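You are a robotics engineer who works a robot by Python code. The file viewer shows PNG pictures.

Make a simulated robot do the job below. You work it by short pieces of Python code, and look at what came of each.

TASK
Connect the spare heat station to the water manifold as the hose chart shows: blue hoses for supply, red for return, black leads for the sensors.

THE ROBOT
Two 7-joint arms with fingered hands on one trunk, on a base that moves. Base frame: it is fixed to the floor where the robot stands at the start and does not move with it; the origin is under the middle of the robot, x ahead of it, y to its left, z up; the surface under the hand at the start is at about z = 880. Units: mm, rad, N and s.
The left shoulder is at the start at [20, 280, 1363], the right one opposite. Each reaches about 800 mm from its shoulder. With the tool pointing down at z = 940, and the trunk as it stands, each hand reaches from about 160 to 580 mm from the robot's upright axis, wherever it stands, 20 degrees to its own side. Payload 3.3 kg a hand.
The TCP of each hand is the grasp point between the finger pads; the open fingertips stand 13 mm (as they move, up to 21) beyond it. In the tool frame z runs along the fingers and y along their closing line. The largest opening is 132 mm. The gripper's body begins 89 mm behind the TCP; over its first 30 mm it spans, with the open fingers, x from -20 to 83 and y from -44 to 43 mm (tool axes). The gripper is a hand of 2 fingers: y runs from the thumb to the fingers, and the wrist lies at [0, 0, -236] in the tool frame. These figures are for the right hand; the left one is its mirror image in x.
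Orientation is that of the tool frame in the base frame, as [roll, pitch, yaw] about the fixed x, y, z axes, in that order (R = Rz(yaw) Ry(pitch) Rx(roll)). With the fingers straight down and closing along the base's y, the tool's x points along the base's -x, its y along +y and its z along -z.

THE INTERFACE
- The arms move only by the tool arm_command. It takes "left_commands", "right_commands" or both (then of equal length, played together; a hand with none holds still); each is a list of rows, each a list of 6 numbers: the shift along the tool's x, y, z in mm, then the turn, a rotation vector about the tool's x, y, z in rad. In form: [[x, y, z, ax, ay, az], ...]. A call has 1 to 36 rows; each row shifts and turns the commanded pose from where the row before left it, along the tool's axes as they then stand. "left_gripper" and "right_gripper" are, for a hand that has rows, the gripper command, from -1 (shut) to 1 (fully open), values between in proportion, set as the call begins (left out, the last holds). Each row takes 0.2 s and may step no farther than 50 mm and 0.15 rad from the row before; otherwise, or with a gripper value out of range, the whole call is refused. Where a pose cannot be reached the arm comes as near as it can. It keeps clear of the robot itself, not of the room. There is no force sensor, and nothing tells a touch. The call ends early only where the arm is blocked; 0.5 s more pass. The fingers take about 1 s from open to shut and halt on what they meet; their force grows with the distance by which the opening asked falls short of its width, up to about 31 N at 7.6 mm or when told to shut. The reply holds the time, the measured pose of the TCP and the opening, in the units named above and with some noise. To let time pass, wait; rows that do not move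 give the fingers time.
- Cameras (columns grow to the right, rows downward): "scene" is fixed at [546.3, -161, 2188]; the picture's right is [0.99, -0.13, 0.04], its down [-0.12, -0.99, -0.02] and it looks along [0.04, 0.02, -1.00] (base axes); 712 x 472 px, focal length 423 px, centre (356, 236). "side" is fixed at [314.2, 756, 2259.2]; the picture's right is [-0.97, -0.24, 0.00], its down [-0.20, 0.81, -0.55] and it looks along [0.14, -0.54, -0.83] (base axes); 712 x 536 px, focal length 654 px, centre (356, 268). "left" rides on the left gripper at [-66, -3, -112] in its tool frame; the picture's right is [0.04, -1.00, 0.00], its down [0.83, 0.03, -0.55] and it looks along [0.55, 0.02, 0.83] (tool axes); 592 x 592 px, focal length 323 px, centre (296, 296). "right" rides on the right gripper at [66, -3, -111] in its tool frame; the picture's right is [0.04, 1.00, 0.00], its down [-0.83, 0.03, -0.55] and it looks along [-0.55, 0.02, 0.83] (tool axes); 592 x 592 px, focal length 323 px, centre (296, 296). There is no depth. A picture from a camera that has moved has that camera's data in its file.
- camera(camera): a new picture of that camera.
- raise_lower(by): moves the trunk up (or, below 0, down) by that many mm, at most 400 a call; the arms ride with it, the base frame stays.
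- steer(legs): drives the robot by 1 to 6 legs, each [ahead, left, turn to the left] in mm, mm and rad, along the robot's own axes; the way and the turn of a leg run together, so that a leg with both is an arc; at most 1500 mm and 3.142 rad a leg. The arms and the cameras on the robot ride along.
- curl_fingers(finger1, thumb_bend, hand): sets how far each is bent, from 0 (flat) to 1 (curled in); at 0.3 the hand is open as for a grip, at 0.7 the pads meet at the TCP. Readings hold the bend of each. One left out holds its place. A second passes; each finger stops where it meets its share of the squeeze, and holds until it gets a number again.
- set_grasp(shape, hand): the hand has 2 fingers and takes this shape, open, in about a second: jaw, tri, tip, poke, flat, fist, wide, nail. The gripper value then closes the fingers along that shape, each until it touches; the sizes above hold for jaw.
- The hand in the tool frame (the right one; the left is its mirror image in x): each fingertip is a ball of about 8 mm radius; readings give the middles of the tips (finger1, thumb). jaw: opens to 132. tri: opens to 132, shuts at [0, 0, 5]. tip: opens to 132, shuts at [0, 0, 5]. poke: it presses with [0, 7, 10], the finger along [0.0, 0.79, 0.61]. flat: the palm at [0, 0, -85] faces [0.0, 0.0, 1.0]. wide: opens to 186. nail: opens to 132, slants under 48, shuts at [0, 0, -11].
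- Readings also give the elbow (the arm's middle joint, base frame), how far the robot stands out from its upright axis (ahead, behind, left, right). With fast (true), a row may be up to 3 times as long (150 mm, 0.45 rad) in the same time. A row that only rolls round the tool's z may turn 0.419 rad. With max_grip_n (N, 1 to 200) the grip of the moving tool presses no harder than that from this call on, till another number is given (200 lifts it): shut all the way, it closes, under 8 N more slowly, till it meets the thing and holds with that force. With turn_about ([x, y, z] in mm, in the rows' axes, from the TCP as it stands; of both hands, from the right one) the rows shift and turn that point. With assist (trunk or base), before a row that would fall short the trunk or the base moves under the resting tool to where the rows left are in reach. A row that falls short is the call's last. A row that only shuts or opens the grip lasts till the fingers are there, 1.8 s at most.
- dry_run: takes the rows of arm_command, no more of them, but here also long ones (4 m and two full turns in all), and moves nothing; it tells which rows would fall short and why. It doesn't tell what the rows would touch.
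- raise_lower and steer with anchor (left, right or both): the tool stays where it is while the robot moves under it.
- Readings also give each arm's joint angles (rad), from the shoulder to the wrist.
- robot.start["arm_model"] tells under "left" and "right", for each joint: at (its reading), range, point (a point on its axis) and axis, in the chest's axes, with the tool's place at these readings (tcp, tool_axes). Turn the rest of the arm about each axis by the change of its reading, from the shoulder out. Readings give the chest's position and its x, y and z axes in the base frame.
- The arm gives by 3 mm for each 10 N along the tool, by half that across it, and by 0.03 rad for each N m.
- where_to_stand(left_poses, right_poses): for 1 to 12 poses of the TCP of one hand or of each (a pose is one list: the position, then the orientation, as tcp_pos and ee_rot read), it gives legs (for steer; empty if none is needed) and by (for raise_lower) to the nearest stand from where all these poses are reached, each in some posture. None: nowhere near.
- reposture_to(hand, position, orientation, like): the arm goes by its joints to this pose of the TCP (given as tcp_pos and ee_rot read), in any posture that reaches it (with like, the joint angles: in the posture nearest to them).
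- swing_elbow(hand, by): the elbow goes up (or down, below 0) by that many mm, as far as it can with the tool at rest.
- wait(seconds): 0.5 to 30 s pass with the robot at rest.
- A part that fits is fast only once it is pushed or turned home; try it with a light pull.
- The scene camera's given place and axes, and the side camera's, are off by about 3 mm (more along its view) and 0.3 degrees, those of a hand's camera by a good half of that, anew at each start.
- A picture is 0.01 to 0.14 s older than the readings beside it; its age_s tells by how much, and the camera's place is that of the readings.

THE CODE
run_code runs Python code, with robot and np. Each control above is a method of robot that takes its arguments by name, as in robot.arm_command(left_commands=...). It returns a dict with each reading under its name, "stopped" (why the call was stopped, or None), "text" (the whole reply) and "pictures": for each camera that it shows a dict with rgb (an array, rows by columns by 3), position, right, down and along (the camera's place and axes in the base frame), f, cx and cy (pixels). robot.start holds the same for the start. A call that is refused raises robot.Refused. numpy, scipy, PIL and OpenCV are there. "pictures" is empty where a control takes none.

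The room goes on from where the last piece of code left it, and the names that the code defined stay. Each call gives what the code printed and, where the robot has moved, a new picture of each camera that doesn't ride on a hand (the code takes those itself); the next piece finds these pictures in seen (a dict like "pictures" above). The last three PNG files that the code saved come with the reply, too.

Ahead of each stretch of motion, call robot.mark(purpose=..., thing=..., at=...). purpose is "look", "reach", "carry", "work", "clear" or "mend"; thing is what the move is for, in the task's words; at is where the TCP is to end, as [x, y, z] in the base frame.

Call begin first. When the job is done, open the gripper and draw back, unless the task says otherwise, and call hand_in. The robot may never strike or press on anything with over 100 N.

Request:
begin()

```text
The code runs in /workdir/runs/start0.
t: 0.0
left_tcp_pos: [346.7, 24.0, 1348.9]
left_ee_rot: [3.14, 0.001, -3.14]
left_grip_width: 132.2
left_shape: jaw
left_bend: [0.3, 0.3]
left_fingertips: [[-0.1, 75.2, 5.4], [-0.7, -75.1, 4.8]]
left_joint angles: [2.641, -0.297, -2.15, 1.124, -1.304, 1.292, -1.869]
left_elbow: [164.2, 173.0, 1592.1]
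right_tcp_pos: [314.8, -262.4, 1349.6]
right_ee_rot: [3.139, -0.001, 3.141]
right_grip_width: 132.2
right_shape: jaw
right_bend: [0.3, 0.3]
right_fingertips: [[0.1, 73.9, 4.9], [0.7, -74.1, 5.1]]
right_joint angles: [2.782, 0.449, -2.178, 1.791, -1.461, 1.018, 1.052]
right_elbow: [132.7, -386.8, 1611.9]
trunk travel left (down, up): [-644.0, 117.0]
robot x, y, heading: [-1.1, -0.5, -0.003]
stands out: [437.0, 280.0, 343.0, 458.0]
chest position: [4.3, -1.2, 1361.6]
chest axes: [[1.0, 0.0, -0.0051], [0.0, 1.0, 0.0014], [0.0051, -0.0014, 1.0]]
at 0 s; pictures: scene, side
```

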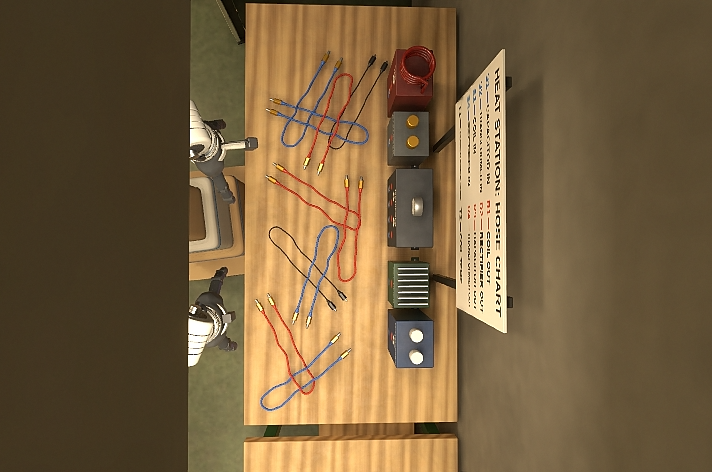

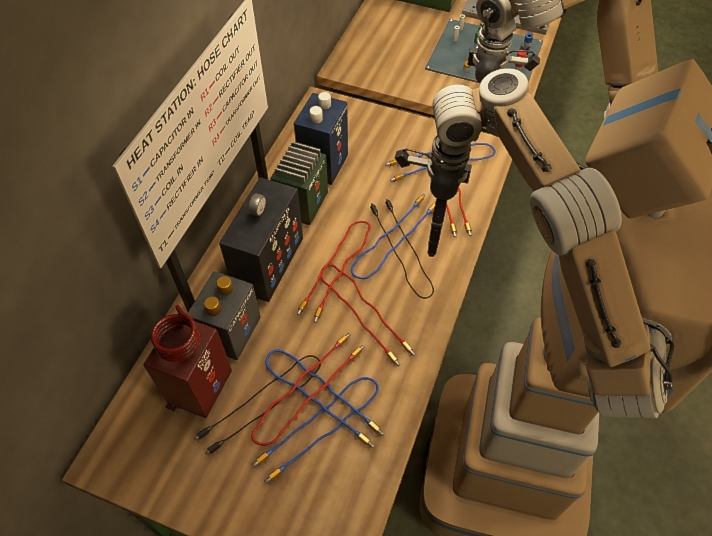

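```python
from PIL import Image
import cv2, json
print(robot.start.keys())
print(json.dumps(robot.start["arm_model"], default=str))
P={}
for c in ["scene","side","left","right"]:
    r=robot.camera(camera=c)
    P[c]=r["pictures"][c]
    print(c,{k:v for k,v in P[c].items() if k!='rgb'})
def save(rgb,name,box=None,s=1):
    im=Image.fromarray(np.asarray(rgb).astype(np.uint8))
    if box: im=im.crop(box)
    im=im.resize((int(im.width*s),int(im.height*s)),Image.LANCZOS)
    im.save(name)
save(P['left']['rgb'],'l.png',s=1.6)
save(P['right']['rgb'],'r.png',s=1.6)
save(P['side']['rgb'],'s.png',(100,0,400,420),s=3.2)
```

```text
dict_keys(['stopped', 'text', 't', 'left_tcp_pos', 'left_ee_rot', 'left_grip_width', 'left_shape', 'left_bend', 'left_fingertips', 'left_joint angles', 'left_elbow', 'right_tcp_pos', 'right_ee_rot', 'right_grip_width', 'right_shape', 'right_bend', 'right_fingertips', 'right_joint angles', 'right_elbow', 'trunk travel left (down, up)', 'robot x, y, heading', 'stands out', 'chest position', 'chest axes', 'pictures', 'arm_model'])
{"left": {"at": [2.64016, -0.29636, -2.1499, 1.12469, -1.30376, 1.29189, -1.86837], "range": [[-1.15192, 2.96706], [-0.40143, 2.56563], [-2.56563, 2.56563], [0.03491, 2.51327], [-1.46608, 1.46608], [-2.00713, 2.00713], [-3.00197, 3.00197]], "point": [[16.1, 216.0, 0.7], [16.1, 282.1, 0.6], [56.1, 256.7, 74.0], [159.6, 174.7, 231.8], [270.9, 9.1, 246.0], [336.1, 29.0, 226.9], [336.6, 28.8, 171.9]], "axis": [[0.0, -1.0, 0.0014], [-0.8782, 0.0007, 0.4783], [-0.4574, 0.2908, -0.8403], [0.8114, 0.5231, -0.2606], [-0.2557, -0.0832, -0.9632], [-0.2928, 0.9562, -0.0049], [-0.0078, 0.0027, 1.0]], "slides": [false, false, false, false, false, false, false], "tcp": [338.0, 28.3, -9.4], "tool_axes": [[-1.0, 0.0004, -0.0078], [0.0005, 1.0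, -0.0027], [0.0078, -0.0027, -1.0]]}, "right": {"at": [2.78258, 0.44803, -2.17869, 1.79123, -1.46102, 1.017, 1.05191], "range": [[-1.15192, 2.96706], [-0.40143, 2.56563], [-2.56563, 2.56563], [0.03491, 2.51327], [-1.46608, 1.46608], [-2.00713, 2.00713], [-3.00197, 3.00197]], "point": [[16.1, -212.3, 1.2], [16.1, -278.4, 1.3], [43.6, -316.1, 75.2], [126.3, -383.3, 251.2], [252.9, -228.9, 264.5], [305.4, -258.9, 227.7], [305.7, -258.9, 172.7]], "axis": [[0.0, -1.0, 0.0014], [0.9372, -0.0005, -0.3488], [0.3143, -0.4321, 0.8453], [-0.683, 0.5155, 0.5175], [0.4509, -0.2599, 0.8539], [0.4964, 0.8681, 0.0021], [0.0066, -0.0014, -1.0]], "slides": [false, false, false, false, false, false, false], "tcp": [307.0, -259.2, -8.7], "tool_axes": [[-1.0, 0.0006, -0.0066], [0.0006, 1.0, -0.0014], [0.0066, -0.0014, -1.0]]}}
scene {'position': array([ 546.3, -161. , 2188. ]), 'right': array([ 0.9914, -0.1251,  0.0378]), 'down': array([-0.1243, -0.992 , -0.0236]), 'along': array([ 0.0405,  0.0187, -0.999 ]), 'f': 423.1, 'cx': 356.0, 'cy': 236.0, 'age_s': 0.063}
side {'position': array([ 314.2,  756. , 2259.2]), 'right': array([-0.9698, -0.2439,  0.    ]), 'down': array([-0.203 ,  0.8069, -0.5547]), 'along': array([ 0.1353, -0.5379, -0.8321]), 'f': 654.5, 'cx': 356.0, 'cy': 268.0, 'age_s': 0.091}
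left {'position': array([ 411.5,   23.2, 1462. ]), 'right': array([-4.190e-02, -9.991e-01,  2.000e-04]), 'down': array([-0.8326,  0.035 ,  0.5528]), 'along': array([-0.5522,  0.0229, -0.8334]), 'f': 323.0, 'cx': 296.0, 'cy': 296.0, 'age_s': 0.037}
right {'position': array([ 248.6, -264.9, 1461.5]), 'right': array([-0.041 ,  0.9992,  0.0013]), 'down': array([0.8334, 0.0335, 0.5517]), 'along': array([ 0.5511,  0.0238, -0.8341]), 'f': 323.0, 'cx': 296.0, 'cy': 296.0, 'age_s': 0.022}
at 0 s; pictures: l.png, r.png, s.png
```

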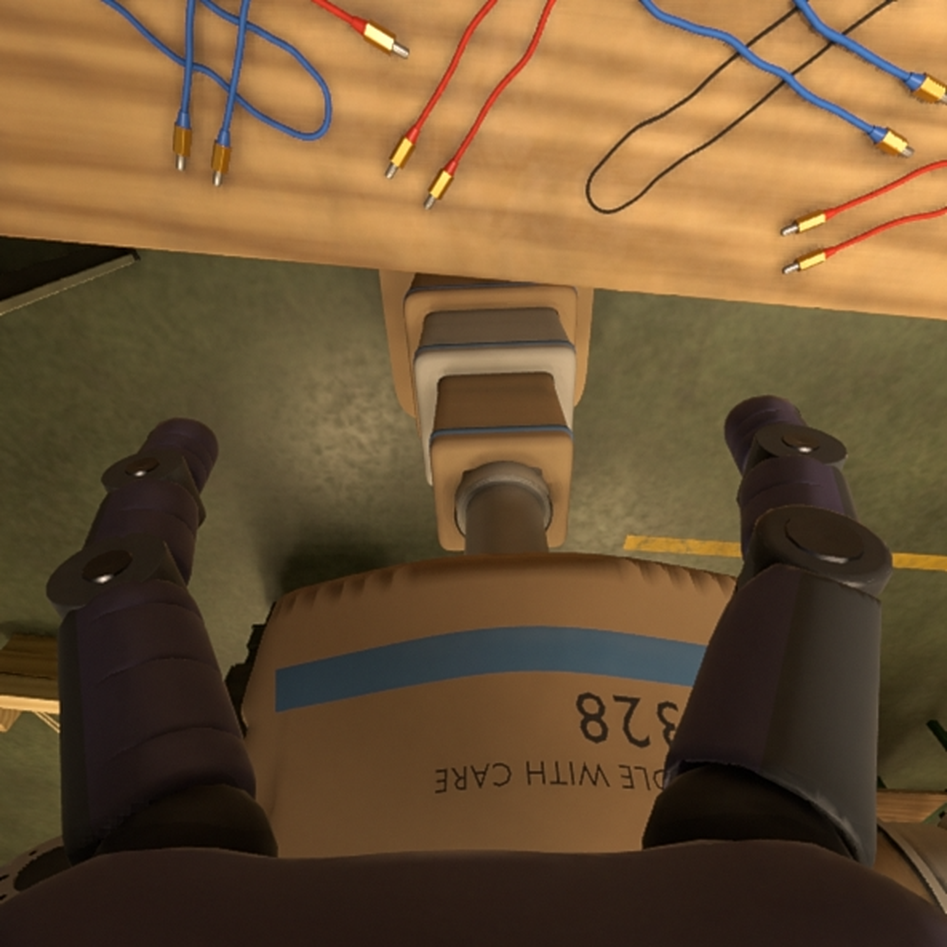

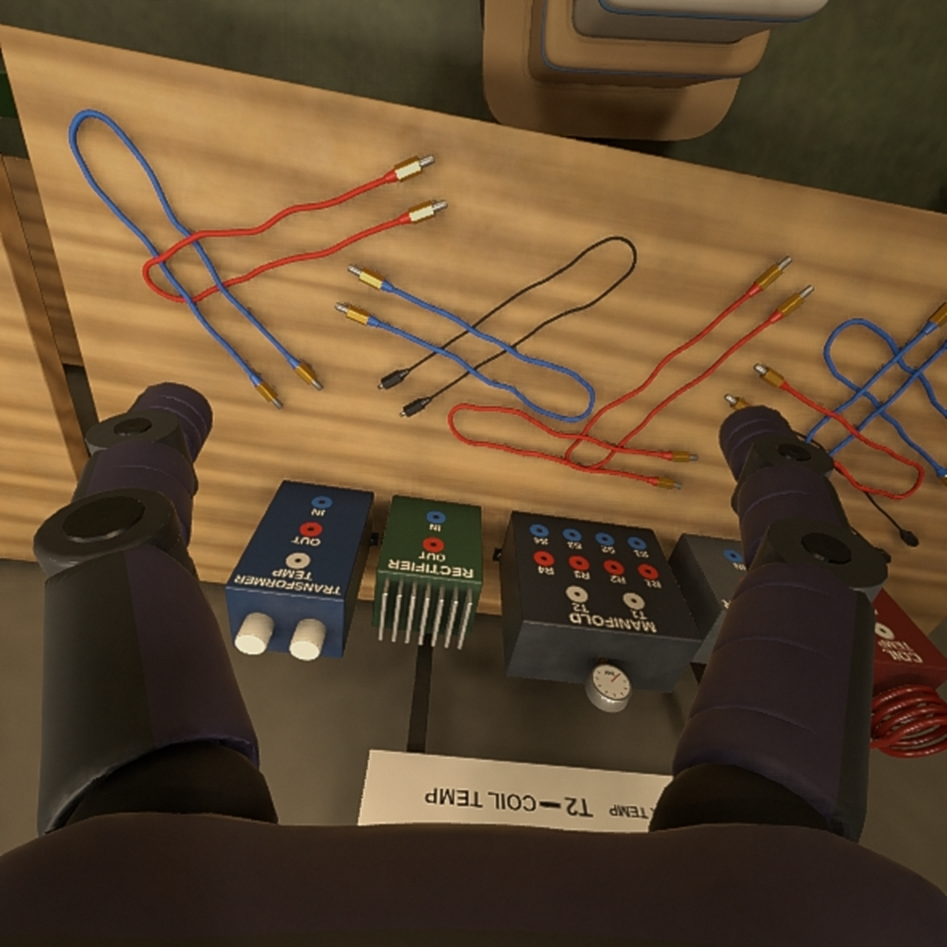

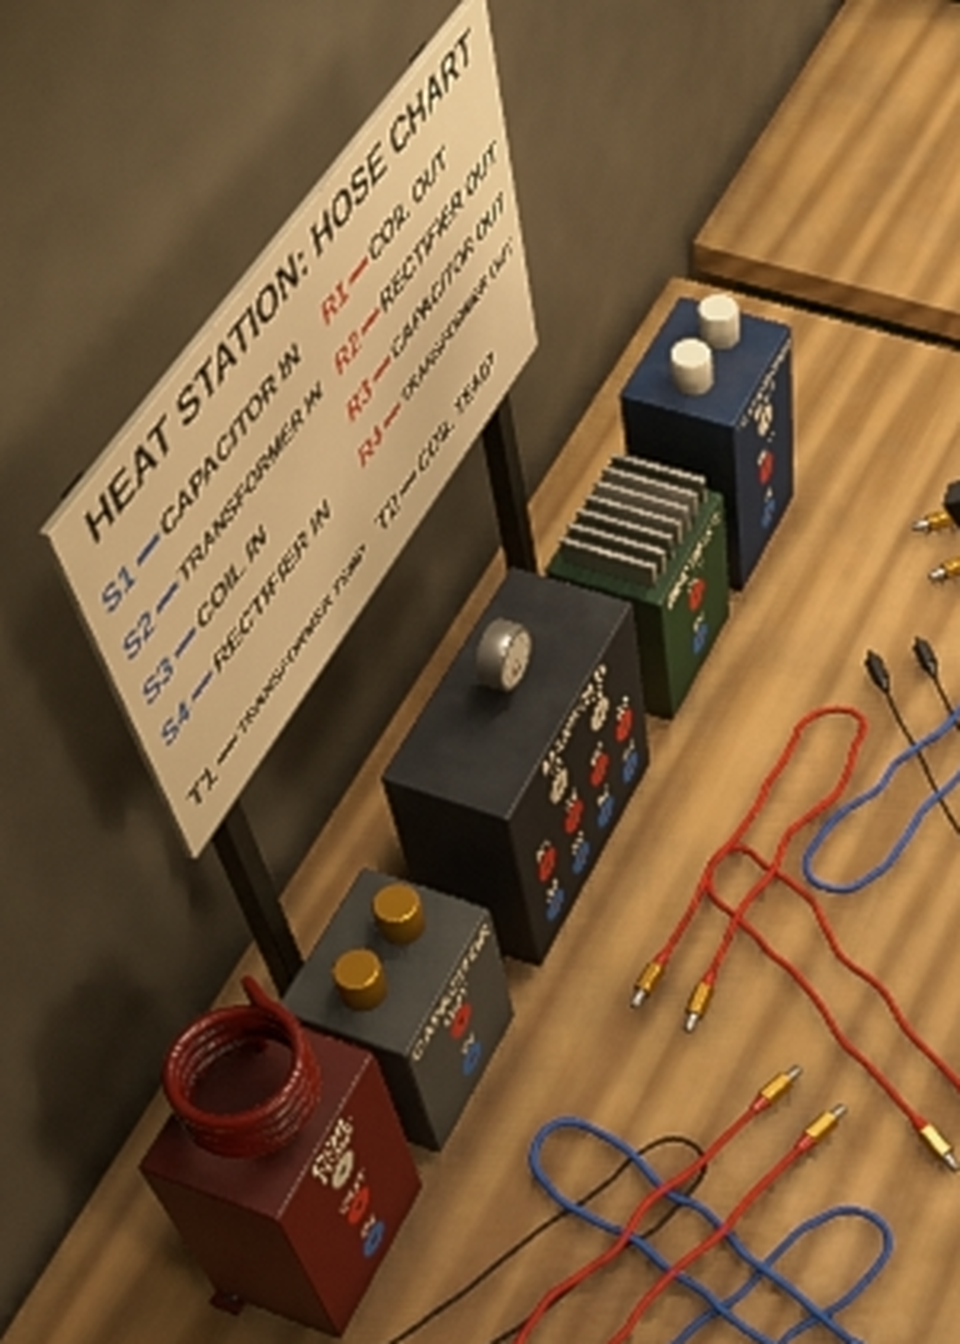

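```python
from scipy.spatial.transform import Rotation as Rot
def grab(c,n=4):
    ims=[];ps=[]
    for i in range(n):
        r=robot.camera(camera=c); p=r["pictures"][c]; ims.append(np.asarray(p['rgb'],float)); ps.append(p)
    q=dict(ps[-1]); q['rgb']=np.mean(ims,0)
    for k in ['position','right','down','along']:
        q[k]=np.mean([np.asarray(p[k],float) for p in ps],0)
    q['read']={k:v for k,v in r.items() if k not in('pictures','text')}
    return q
def proj(p,X):
    X=np.asarray(X,float); d=X-p['position']
    z=d@p['along']
    return np.stack([p['cx']+p['f']*(d@p['right'])/z, p['cy']+p['f']*(d@p['down'])/z],-1)
def ray(p,u,v):
    d=p['along']+(u-p['cx'])/p['f']*p['right']+(v-p['cy'])/p['f']*p['down']
    return d/np.linalg.norm(d)
def onplane(p,u,v,z=880,n=None,p0=None):
    d=ray(p,u,v)
    if n is None: n=np.array([0,0,1.]);p0=np.array([0,0,z])
    return p['position']+d*((p0-p['position'])@n)/(d@n)
def tri(obs):
    A=np.zeros((3,3));b=np.zeros(3)
    for p,u,v in obs:
        d=ray(p,u,v);M=np.eye(3)-np.outer(d,d);A+=M;b+=M@p['position']
    X=np.linalg.solve(A,b)
    return X,[np.round(proj(p,X)-[u,v],1).tolist() for p,u,v in obs]
def rect(p,o,ex,ey,w,h,s):
    # image whose pixel (i,j) is o+ex*i/s+ey*j/s
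    I,J=np.meshgrid(np.arange(int(w*s))/s,np.arange(int(h*s))/s)
    X=np.asarray(o,float)+I[...,None]*np.asarray(ex,float)+J[...,None]*np.asarray(ey,float)
    uv=proj(p,X)-0.5
    return cv2.remap(np.asarray(p['rgb'],np.float32),uv[...,0].astype(np.float32),uv[...,1].astype(np.float32),cv2.INTER_CUBIC).clip(0,255)
P0={c:grab(c,6) for c in ["scene","side","left","right"]}
print(P0['left']['read'])
def topview(p,z=886,x0=820,y0=660,w=1400,h=620,s=1.2,grid=100):
    im=rect(p,[x0,y0,z],[0,-1,0],[-1,0,0],w,h,s).astype(np.uint8).copy()
    for y in range(int(np.ceil((y0-w)/grid))*grid,int(y0)+1,grid):
        i=int((y0-y)*s); cv2.line(im,(i,0),(i,12),(255,255,255),1); cv2.putText(im,str(y),(i+2,22),0,0.4,(255,255,255),1)
        for x in range(int(np.ceil((x0-h)/grid))*grid,int(x0)+1,grid):
            j=int((x0-x)*s); cv2.drawMarker(im,(i,j),(255,255,255),0,6,1)
    for x in range(int(np.ceil((x0-h)/grid))*grid,int(x0)+1,grid):
        j=int((x0-x)*s); cv2.putText(im,str(x),(2,j+4),0,0.4,(255,255,255),1)
    return im
save(topview(P0['scene']),'a.png');save(topview(P0['side']),'b.png');save(topview(P0['right']),'c.png')
```

```text
{'stopped': None, 'taken': ''}
at 0 s; pictures: a.png, b.png, c.png
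```

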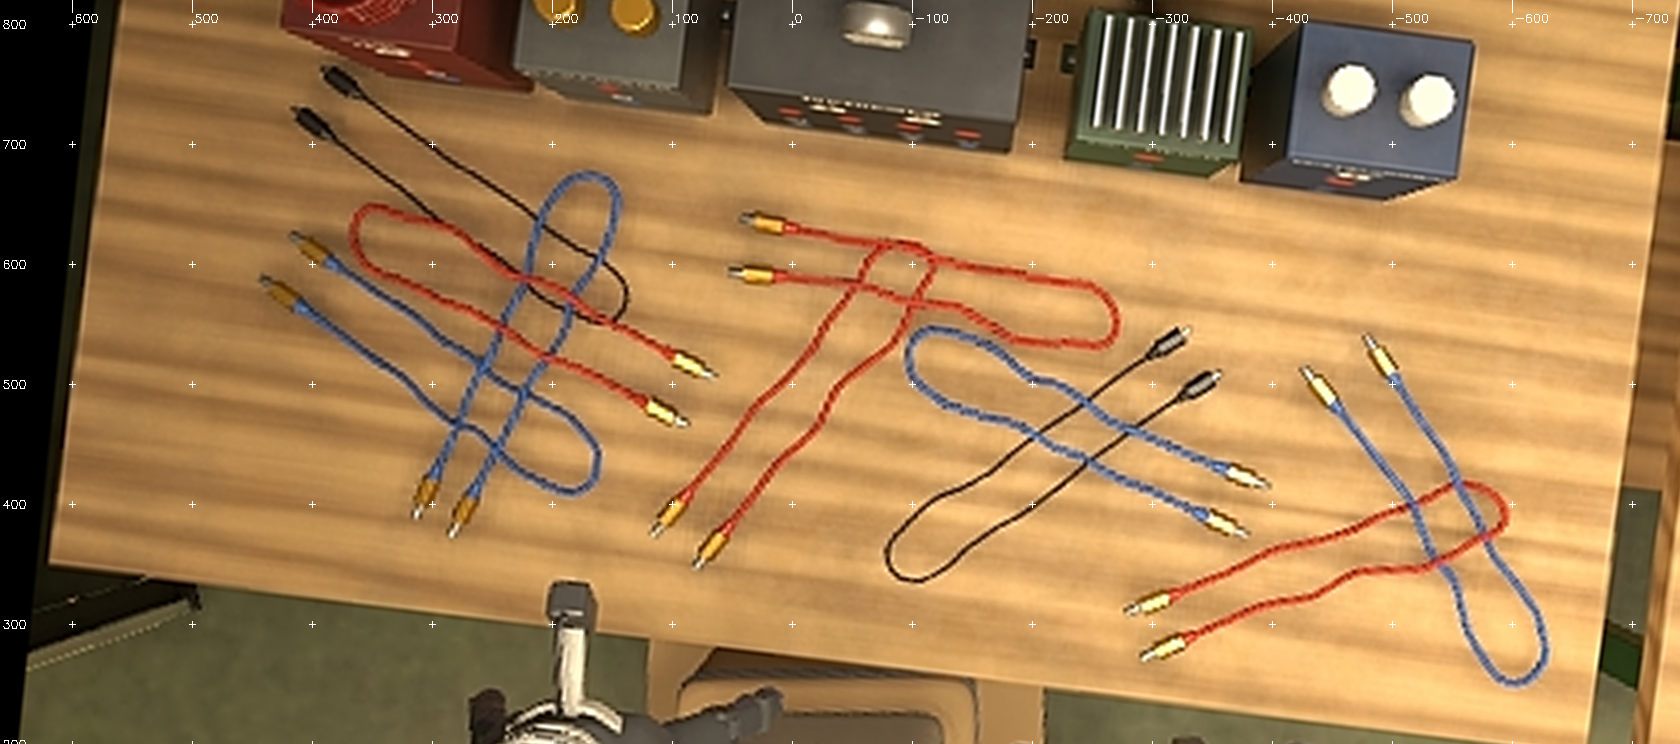

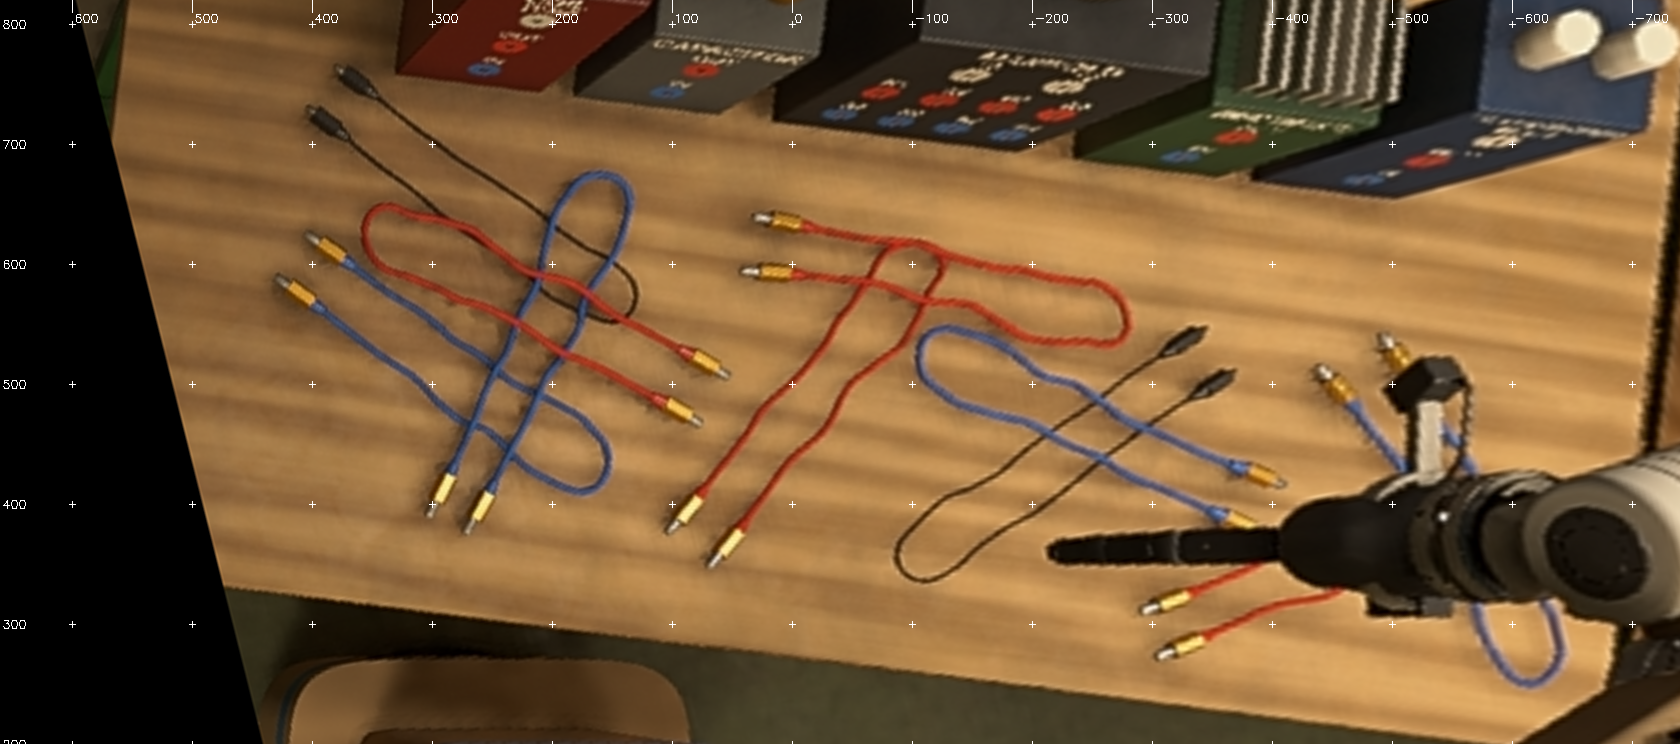

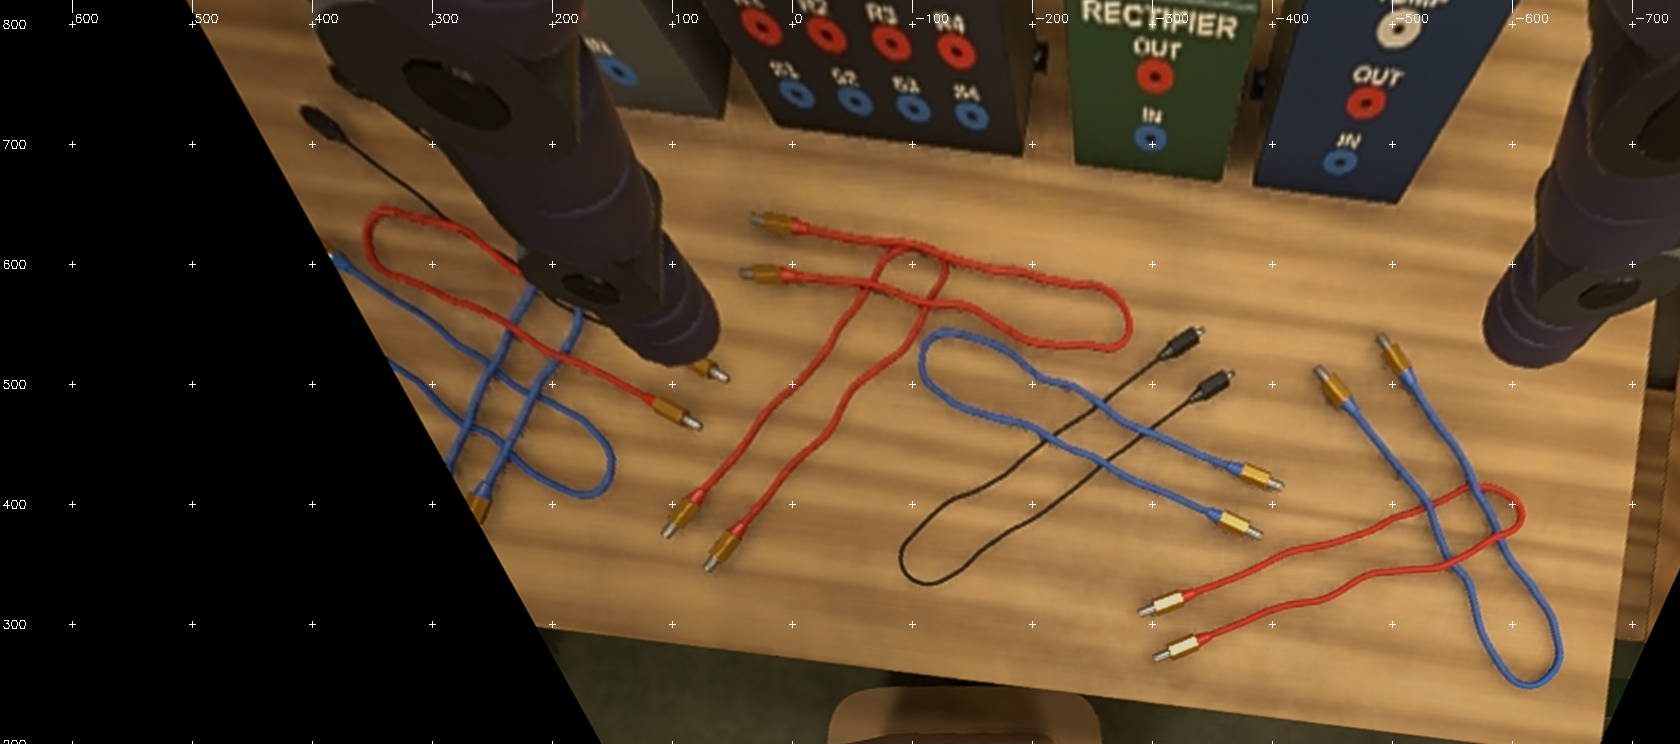

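```python
th=-np.arctan(0.1255)
N=np.array([np.cos(th),np.sin(th),0]); U=np.array([-np.sin(th),np.cos(th),0]); Z=np.array([0,0,1.])
F0=np.array([717.,0,0])
def faceview(p,d=0,u0=380,w=950,z0=1100,h=240,s=1.8):
    im=rect(p,F0+U*u0+Z*z0+N*d,-U,-Z,w,h,s).astype(np.uint8).copy()
    for u in range(int(np.ceil((u0-w)/50))*50,int(u0)+1,50):
        i=int((u0-u)*s); cv2.putText(im,str(u),(i+2,12),0,0.4,(255,255,255),1)
        for z in range(int(np.ceil((z0-h)/50))*50,int(z0)+1,50):
            j=int((z0-z)*s); cv2.drawMarker(im,(i,j),(255,255,0),0,6,1)
    for z in range(int(np.ceil((z0-h)/50))*50,int(z0)+1,50):
        j=int((z0-z)*s); cv2.putText(im,str(z),(2,j+4),0,0.4,(255,255,255),1)
    return im
save(np.vstack([faceview(P0['side']),faceview(P0['right'])]),'a.png')
save(P0['right']['rgb'],'b.png',(190,80,300,280),s=6)
save(P0['left']['rgb'],'c.png',(90,0,320,140),s=6)
```

```text
at 0 s; pictures: a.png, b.png, c.png
```

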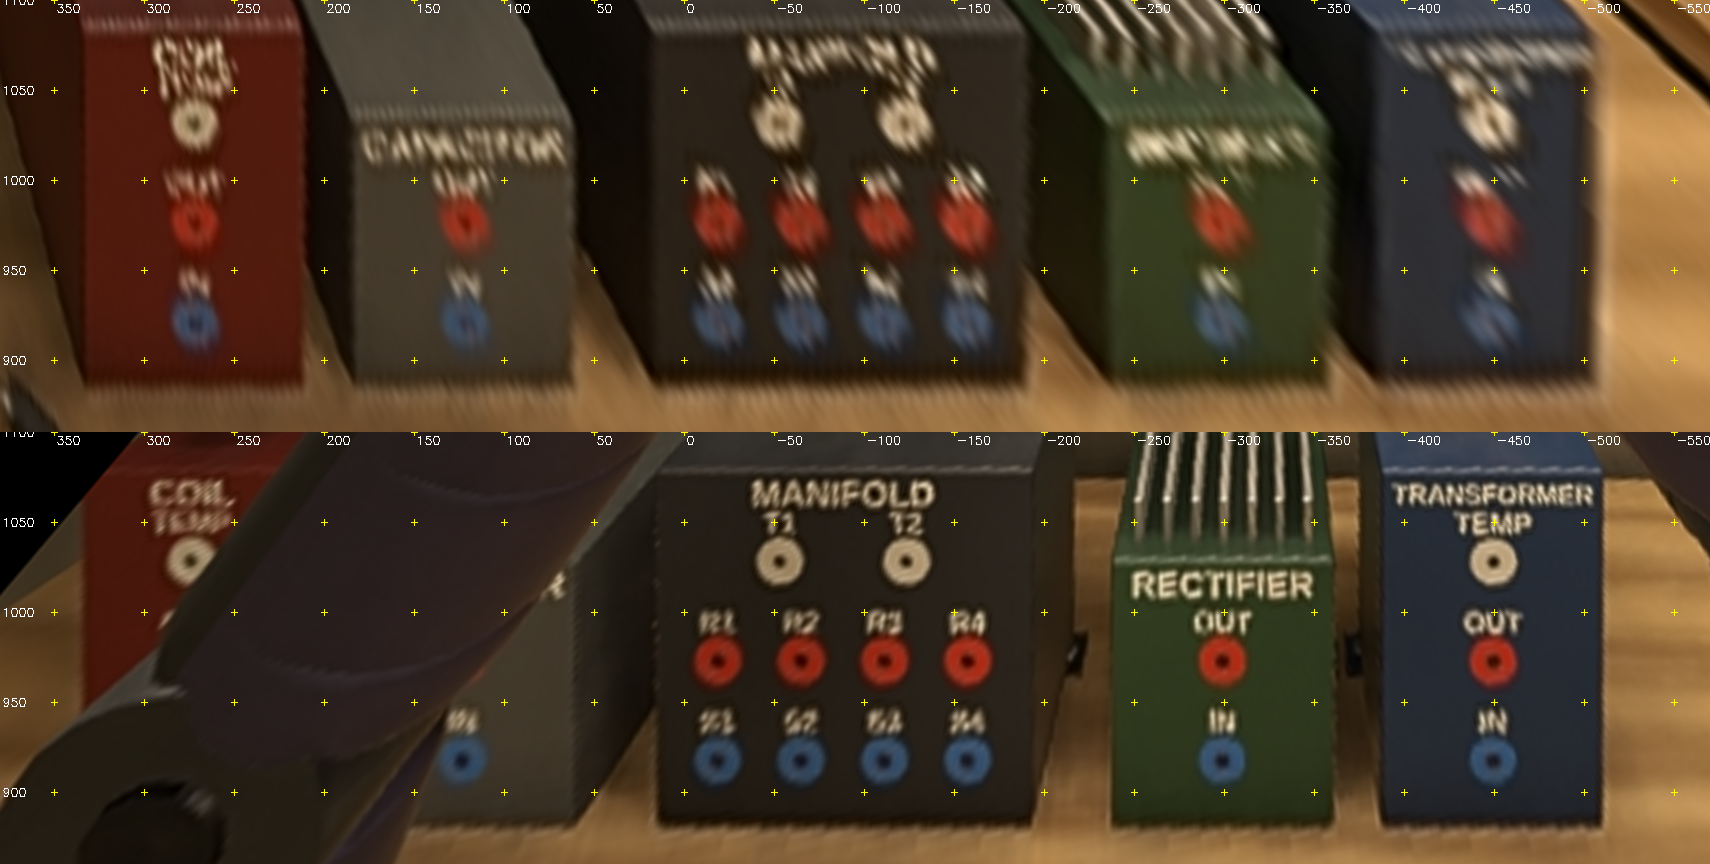

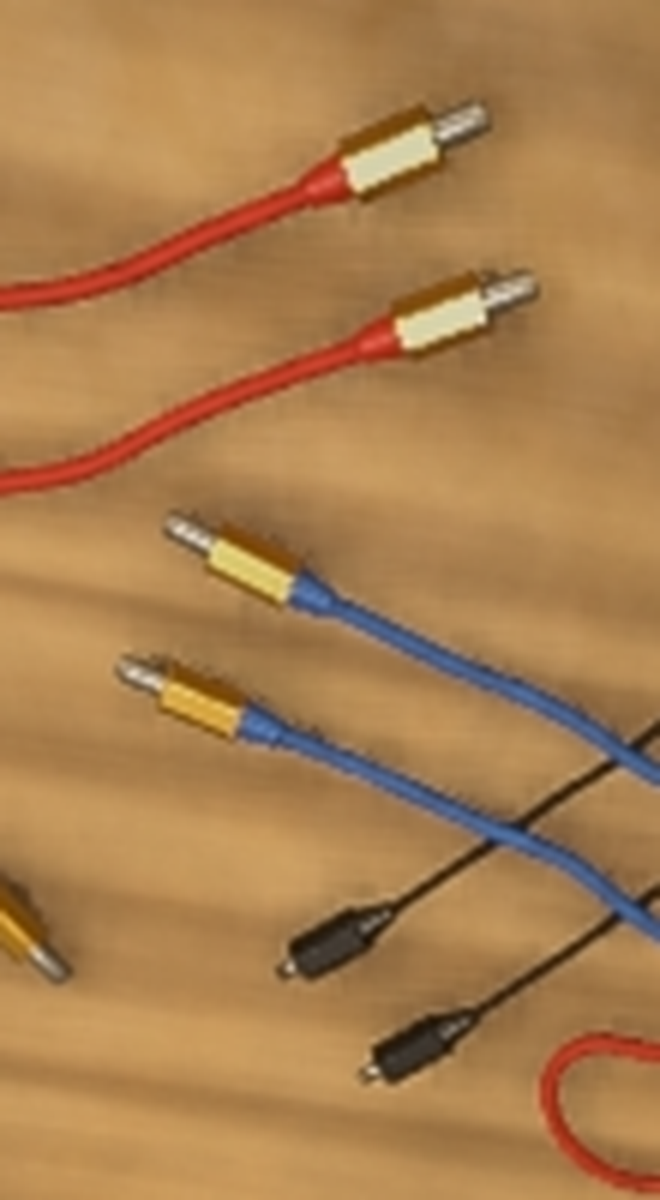

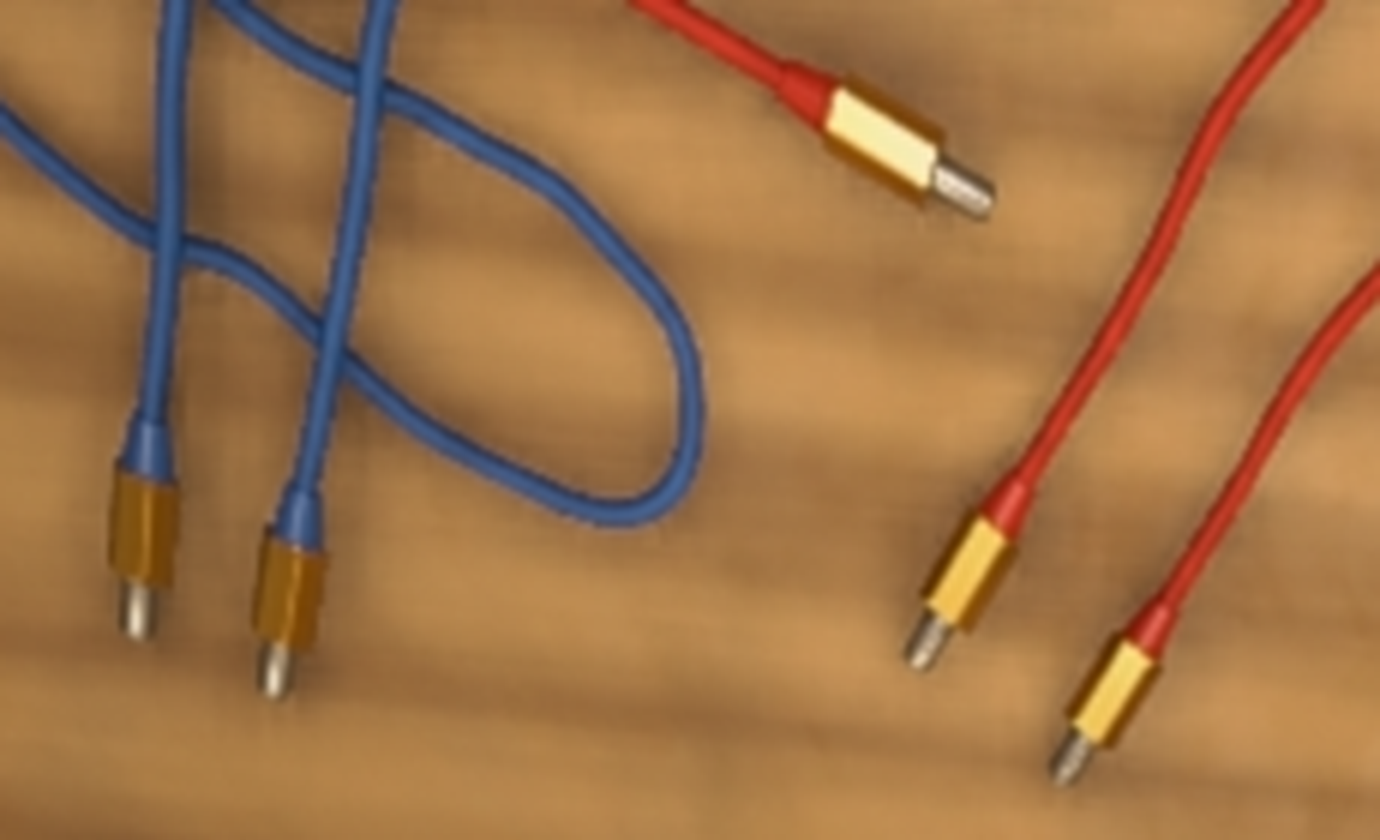

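```python
AM=robot.start["arm_model"]
def fk(h,q,full=False):
    m=AM[h]; R=np.eye(3); t=np.zeros(3); pts=[];axs=[]
    for i in range(7):
        a=np.array(m['axis'][i]);a=a/np.linalg.norm(a); p=np.array(m['point'][i])
        pts.append(R@p+t); axs.append(R@a)
        Ri=Rot.from_rotvec(a*(q[i]-m['at'][i])).as_matrix()
        t=R@(p-Ri@p)+t; R=R@Ri
    T=R@np.array(m['tcp'])+t; A=R@np.array(m['tool_axes']).T
    return (T,A,np.array(pts),np.array(axs)) if full else (T,A)
for h in ['left','right']:
    T,A,pts,axs=fk(h,np.zeros(7),True); print(h,T.round(),A.round(2),pts.round(),axs.round(2),sep='\n')
def toolR(h,yaw,tilt):
    # pin direction yaw, fingers lean forward by tilt, camera behind
    d=np.array([np.cos(yaw),np.sin(yaw),0]); z=np.sin(tilt)*d-np.cos(tilt)*Z
    c=-np.cos(tilt)*d-np.sin(tilt)*Z
    x=c if h=='right' else -c
    return np.stack([x,np.cross(z,x),z],1)
def pose6(p,R): return list(map(float,p))+list(map(float,Rot.from_matrix(R).as_euler('xyz')))
SOCK={'S1':(-18.3,917.8),'S2':(-64.8,917.8),'S3':(-111.2,917.8),'S4':(-157.5,917.8),
'R1':(-18.3,972.8),'R2':(-64.8,972.8),'R3':(-111.2,972.8),'R4':(-157.5,972.8),'T1':(-53,1028),'T2':(-123.3,1028),
'coilI':(273.5,917.8),'coilO':(273.5,972.8),'coilT':(273.5,1028),'capI':(123,917.8),'capO':(123,972.8),
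'recI':(-299,917.8),'recO':(-299,972.8),'traI':(-449.5,917.8),'traO':(-449.5,972.8),'traT':(-449.5,1028)}
def sock(s): return F0+U*SOCK[s][0]+Z*SOCK[s][1]
for tilt in [30,40]:
  for L,Rr in [(['S1','S2','coilI','coilT','T1'],['S3','S4','traI','traT','T2']),(['S1','S4','coilI','coilT','T2'],['S1','S4','traI','traT','T1'])]:
    r=robot.where_to_stand(left_poses=[pose6(sock(s)-N*14,toolR('left',th,np.radians(tilt))) for s in L],right_poses=[pose6(sock(s)-N*14,toolR('right',th,np.radians(tilt))) for s in Rr])
    print(tilt,r['text'])
save(P0['side']['rgb'],'a.png',(400,0,712,536),s=2.5)
save(P0['scene']['rgb'],'b.png',(170,80,290,380),s=4.5)
```

```text
left
[  18.  281. -796.]
[[ 0.  1.  0.]
 [ 1. -0. -0.]
 [-0.  0. -1.]]
[[  16.  216.    1.]
 [  16.  282.    1.]
 [  16.  282.  -87.]
 [  45.  282. -290.]
 [  17.  282. -489.]
 [  18.  281. -559.]
 [  18.  281. -614.]]
[[ 0. -1.  0.]
 [ 1.  0.  0.]
 [-0.  0.  1.]
 [-0. -1.  0.]
 [ 1. -0.  0.]
 [-0. -1.  0.]
 [-0.  0.  1.]]
right
[  18. -280. -795.]
[[ 0.  1.  0.]
 [ 1. -0. -0.]
 [-0.  0. -1.]]
[[  16. -212.    1.]
 [  16. -278.    1.]
 [  16. -278.  -86.]
 [  45. -279. -290.]
 [  17. -279. -488.]
 [  18. -279. -559.]
 [  18. -279. -614.]]
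[[ 0. -1.  0.]
 [-1. -0. -0.]
 [ 0. -0. -1.]
 [ 0. -1.  0.]
 [-1.  0. -0.]
 [-0. -1.  0.]
 [ 0. -0. -1.]]
30 legs: None
by: None
30 legs: None
by: None
40 legs: [[150.0, 75.0, 0.0], [0.0, 0.0, -0.262]]
by: -200.0
40 legs: None
by: None
at 0 s; pictures: scene, side, a.png, b.png
```

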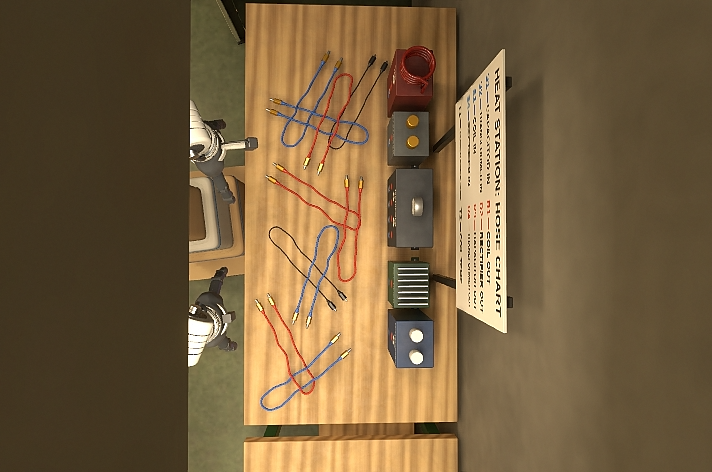

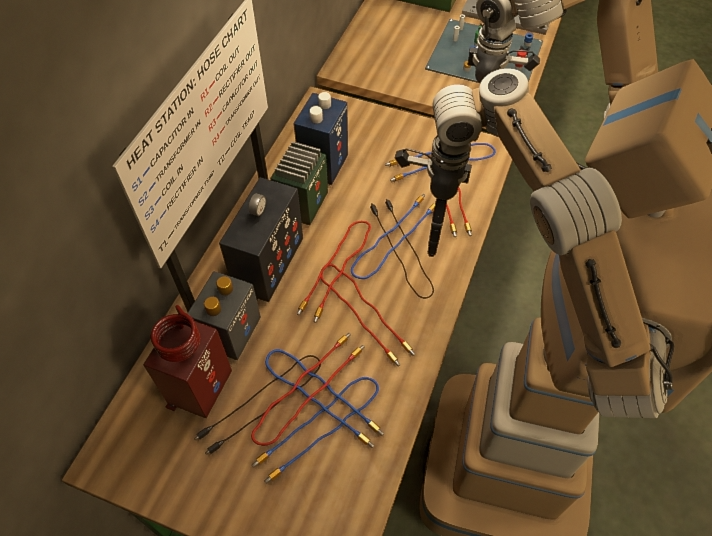

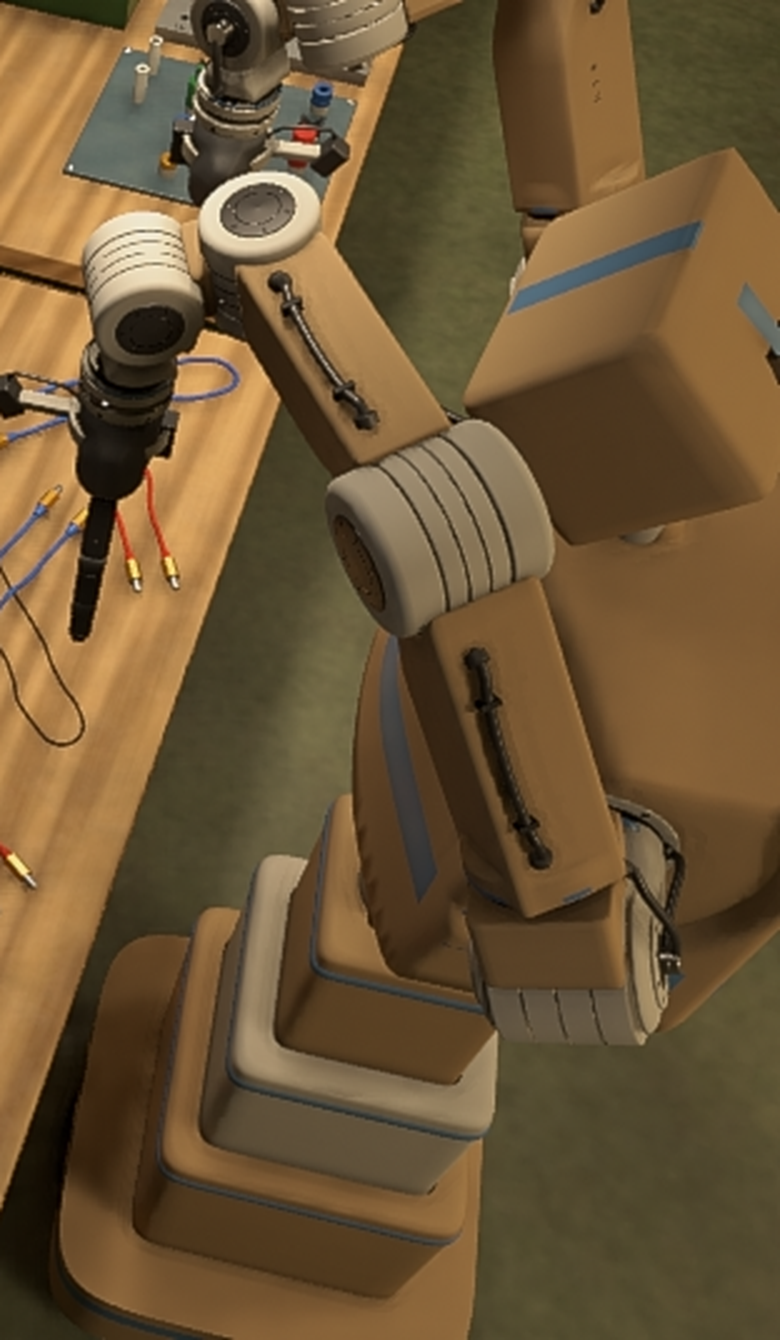

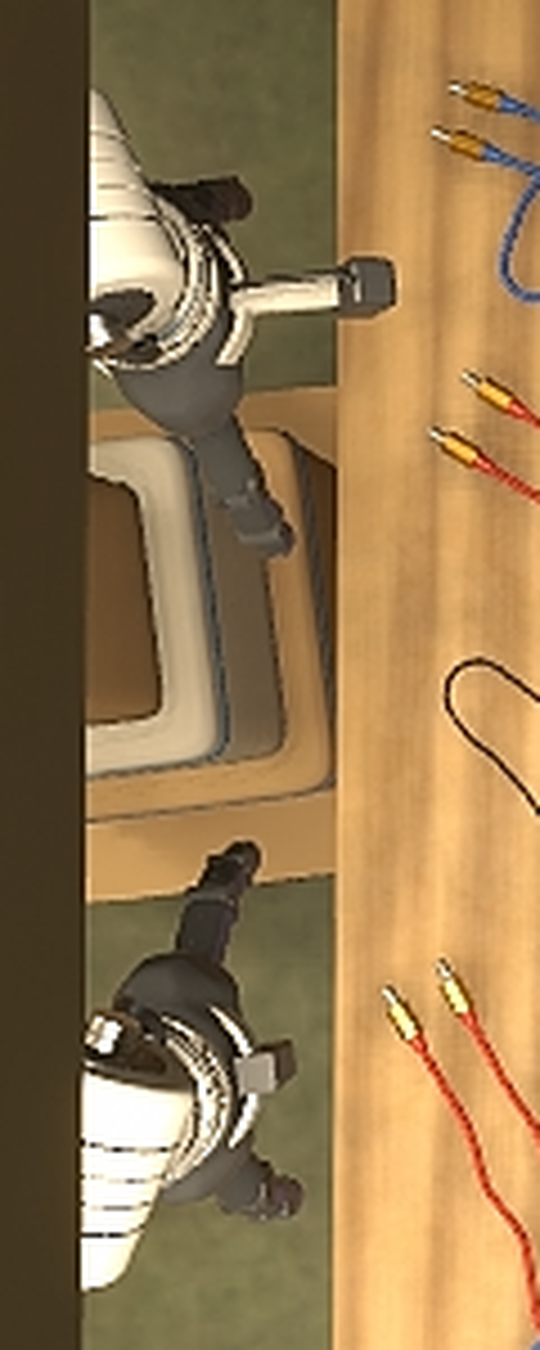

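```python
L=P0['left'];S=P0['side'];Rr=P0['right'];C=P0['scene']
print(tri([(S,400+315/2.5,960/2.5),(L,432/1.6,436/1.6)]))
print(tri([(S,400+232/2.5,1075/2.5),(L,416/1.6,352/1.6)]))
print(tri([(S,400+163/2.5,1165/2.5),(L,405/1.6,296/1.6)]))
for u,v in [(0,25),(488,118),(947,213)]: print(onplane(Rr,u/1.6,v/1.6,880))
for u,v in [(0,236),(380,270),(947,320)]: print(onplane(L,u/1.6,v/1.6,880))
print(robot.start['text'])
save(L['rgb'],'a.png',(200,150,420,450),s=4)
r=robot.dry_run(right_commands=[[0,0,400,0,0,0]]); print(r['text'])
r=robot.dry_run(right_commands=[[-380,0,400,0,0,0]]); print(r['text'])
```

```text
(array([ 93.14756309,  87.08776278, 897.20313619]), [[-1.1, 0.6], [0.8, 1.1]])
(array([124.92604234, 124.29582674, 682.76107982]), [[-0.9, 0.3], [0.4, 0.8]])
(array([159.20503087, 160.70114241, 477.59984634]), [[-0.6, 0.1], [0.3, 0.5]])
[ 188.97731616 -672.40339917  880.        ]
[ 237.34604197 -251.20151737  880.        ]
[297.42627272 217.73286975 880.        ]
[341.40072756 516.73269755 880.        ]
[291.58212139 128.42696961 880.        ]
[ 211.30625079 -503.47925761  880.        ]
t: 0.0
left_tcp_pos: [346.7, 24.0, 1348.9]
left_ee_rot: [3.14, 0.001, -3.14]
left_grip_width: 132.2
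left_shape: jaw
left_bend: [0.3, 0.3]
left_fingertips: [[-0.1, 75.2, 5.4], [-0.7, -75.1, 4.8]]
left_joint angles: [2.641, -0.297, -2.15, 1.124, -1.304, 1.292, -1.869]
left_elbow: [164.2, 173.0, 1592.1]
right_tcp_pos: [314.8, -262.4, 1349.6]
right_ee_rot: [3.139, -0.001, 3.141]
right_grip_width: 132.2
right_shape: jaw
right_bend: [0.3, 0.3]
right_fingertips: [[0.1, 73.9, 4.9], [0.7, -74.1, 5.1]]
right_joint angles: [2.782, 0.449, -2.178, 1.791, -1.461, 1.018, 1.052]
right_elbow: [132.7, -386.8, 1611.9]
trunk travel left (down, up): [-644.0, 117.0]
robot x, y, heading: [-1.1, -0.5, -0.003]
stands out: [437.0, 280.0, 343.0, 458.0]
chest position: [4.3, -1.2, 1361.6]
chest axes: [[1.0, 0.0, -0.0051], [0.0, 1.0, 0.0014], [0.0051, -0.0014, 1.0]]
every row is in reach
right fingertips at the last pose, as now bent (base frame): [[313.0, -187.0, 946.0], [313.0, -335.0, 946.0]]
right hand would fall short: row 1 (row 1: joint 3 at its end (1 is at the shoulder); short by 220.0 mm and 0.017 rad; no clear posture reaches the last pose from here; it does with the base 200.0 mm ahead and 0.0 to the left; with assist the robot looks for a place from which the rows are in reach)
right fingertips at the last pose, as now bent (base frame): [[693.0, -188.0, 946.0], [693.0, -336.0, 946.0]]
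at 0 s; pictures: scene, side, a.png
```

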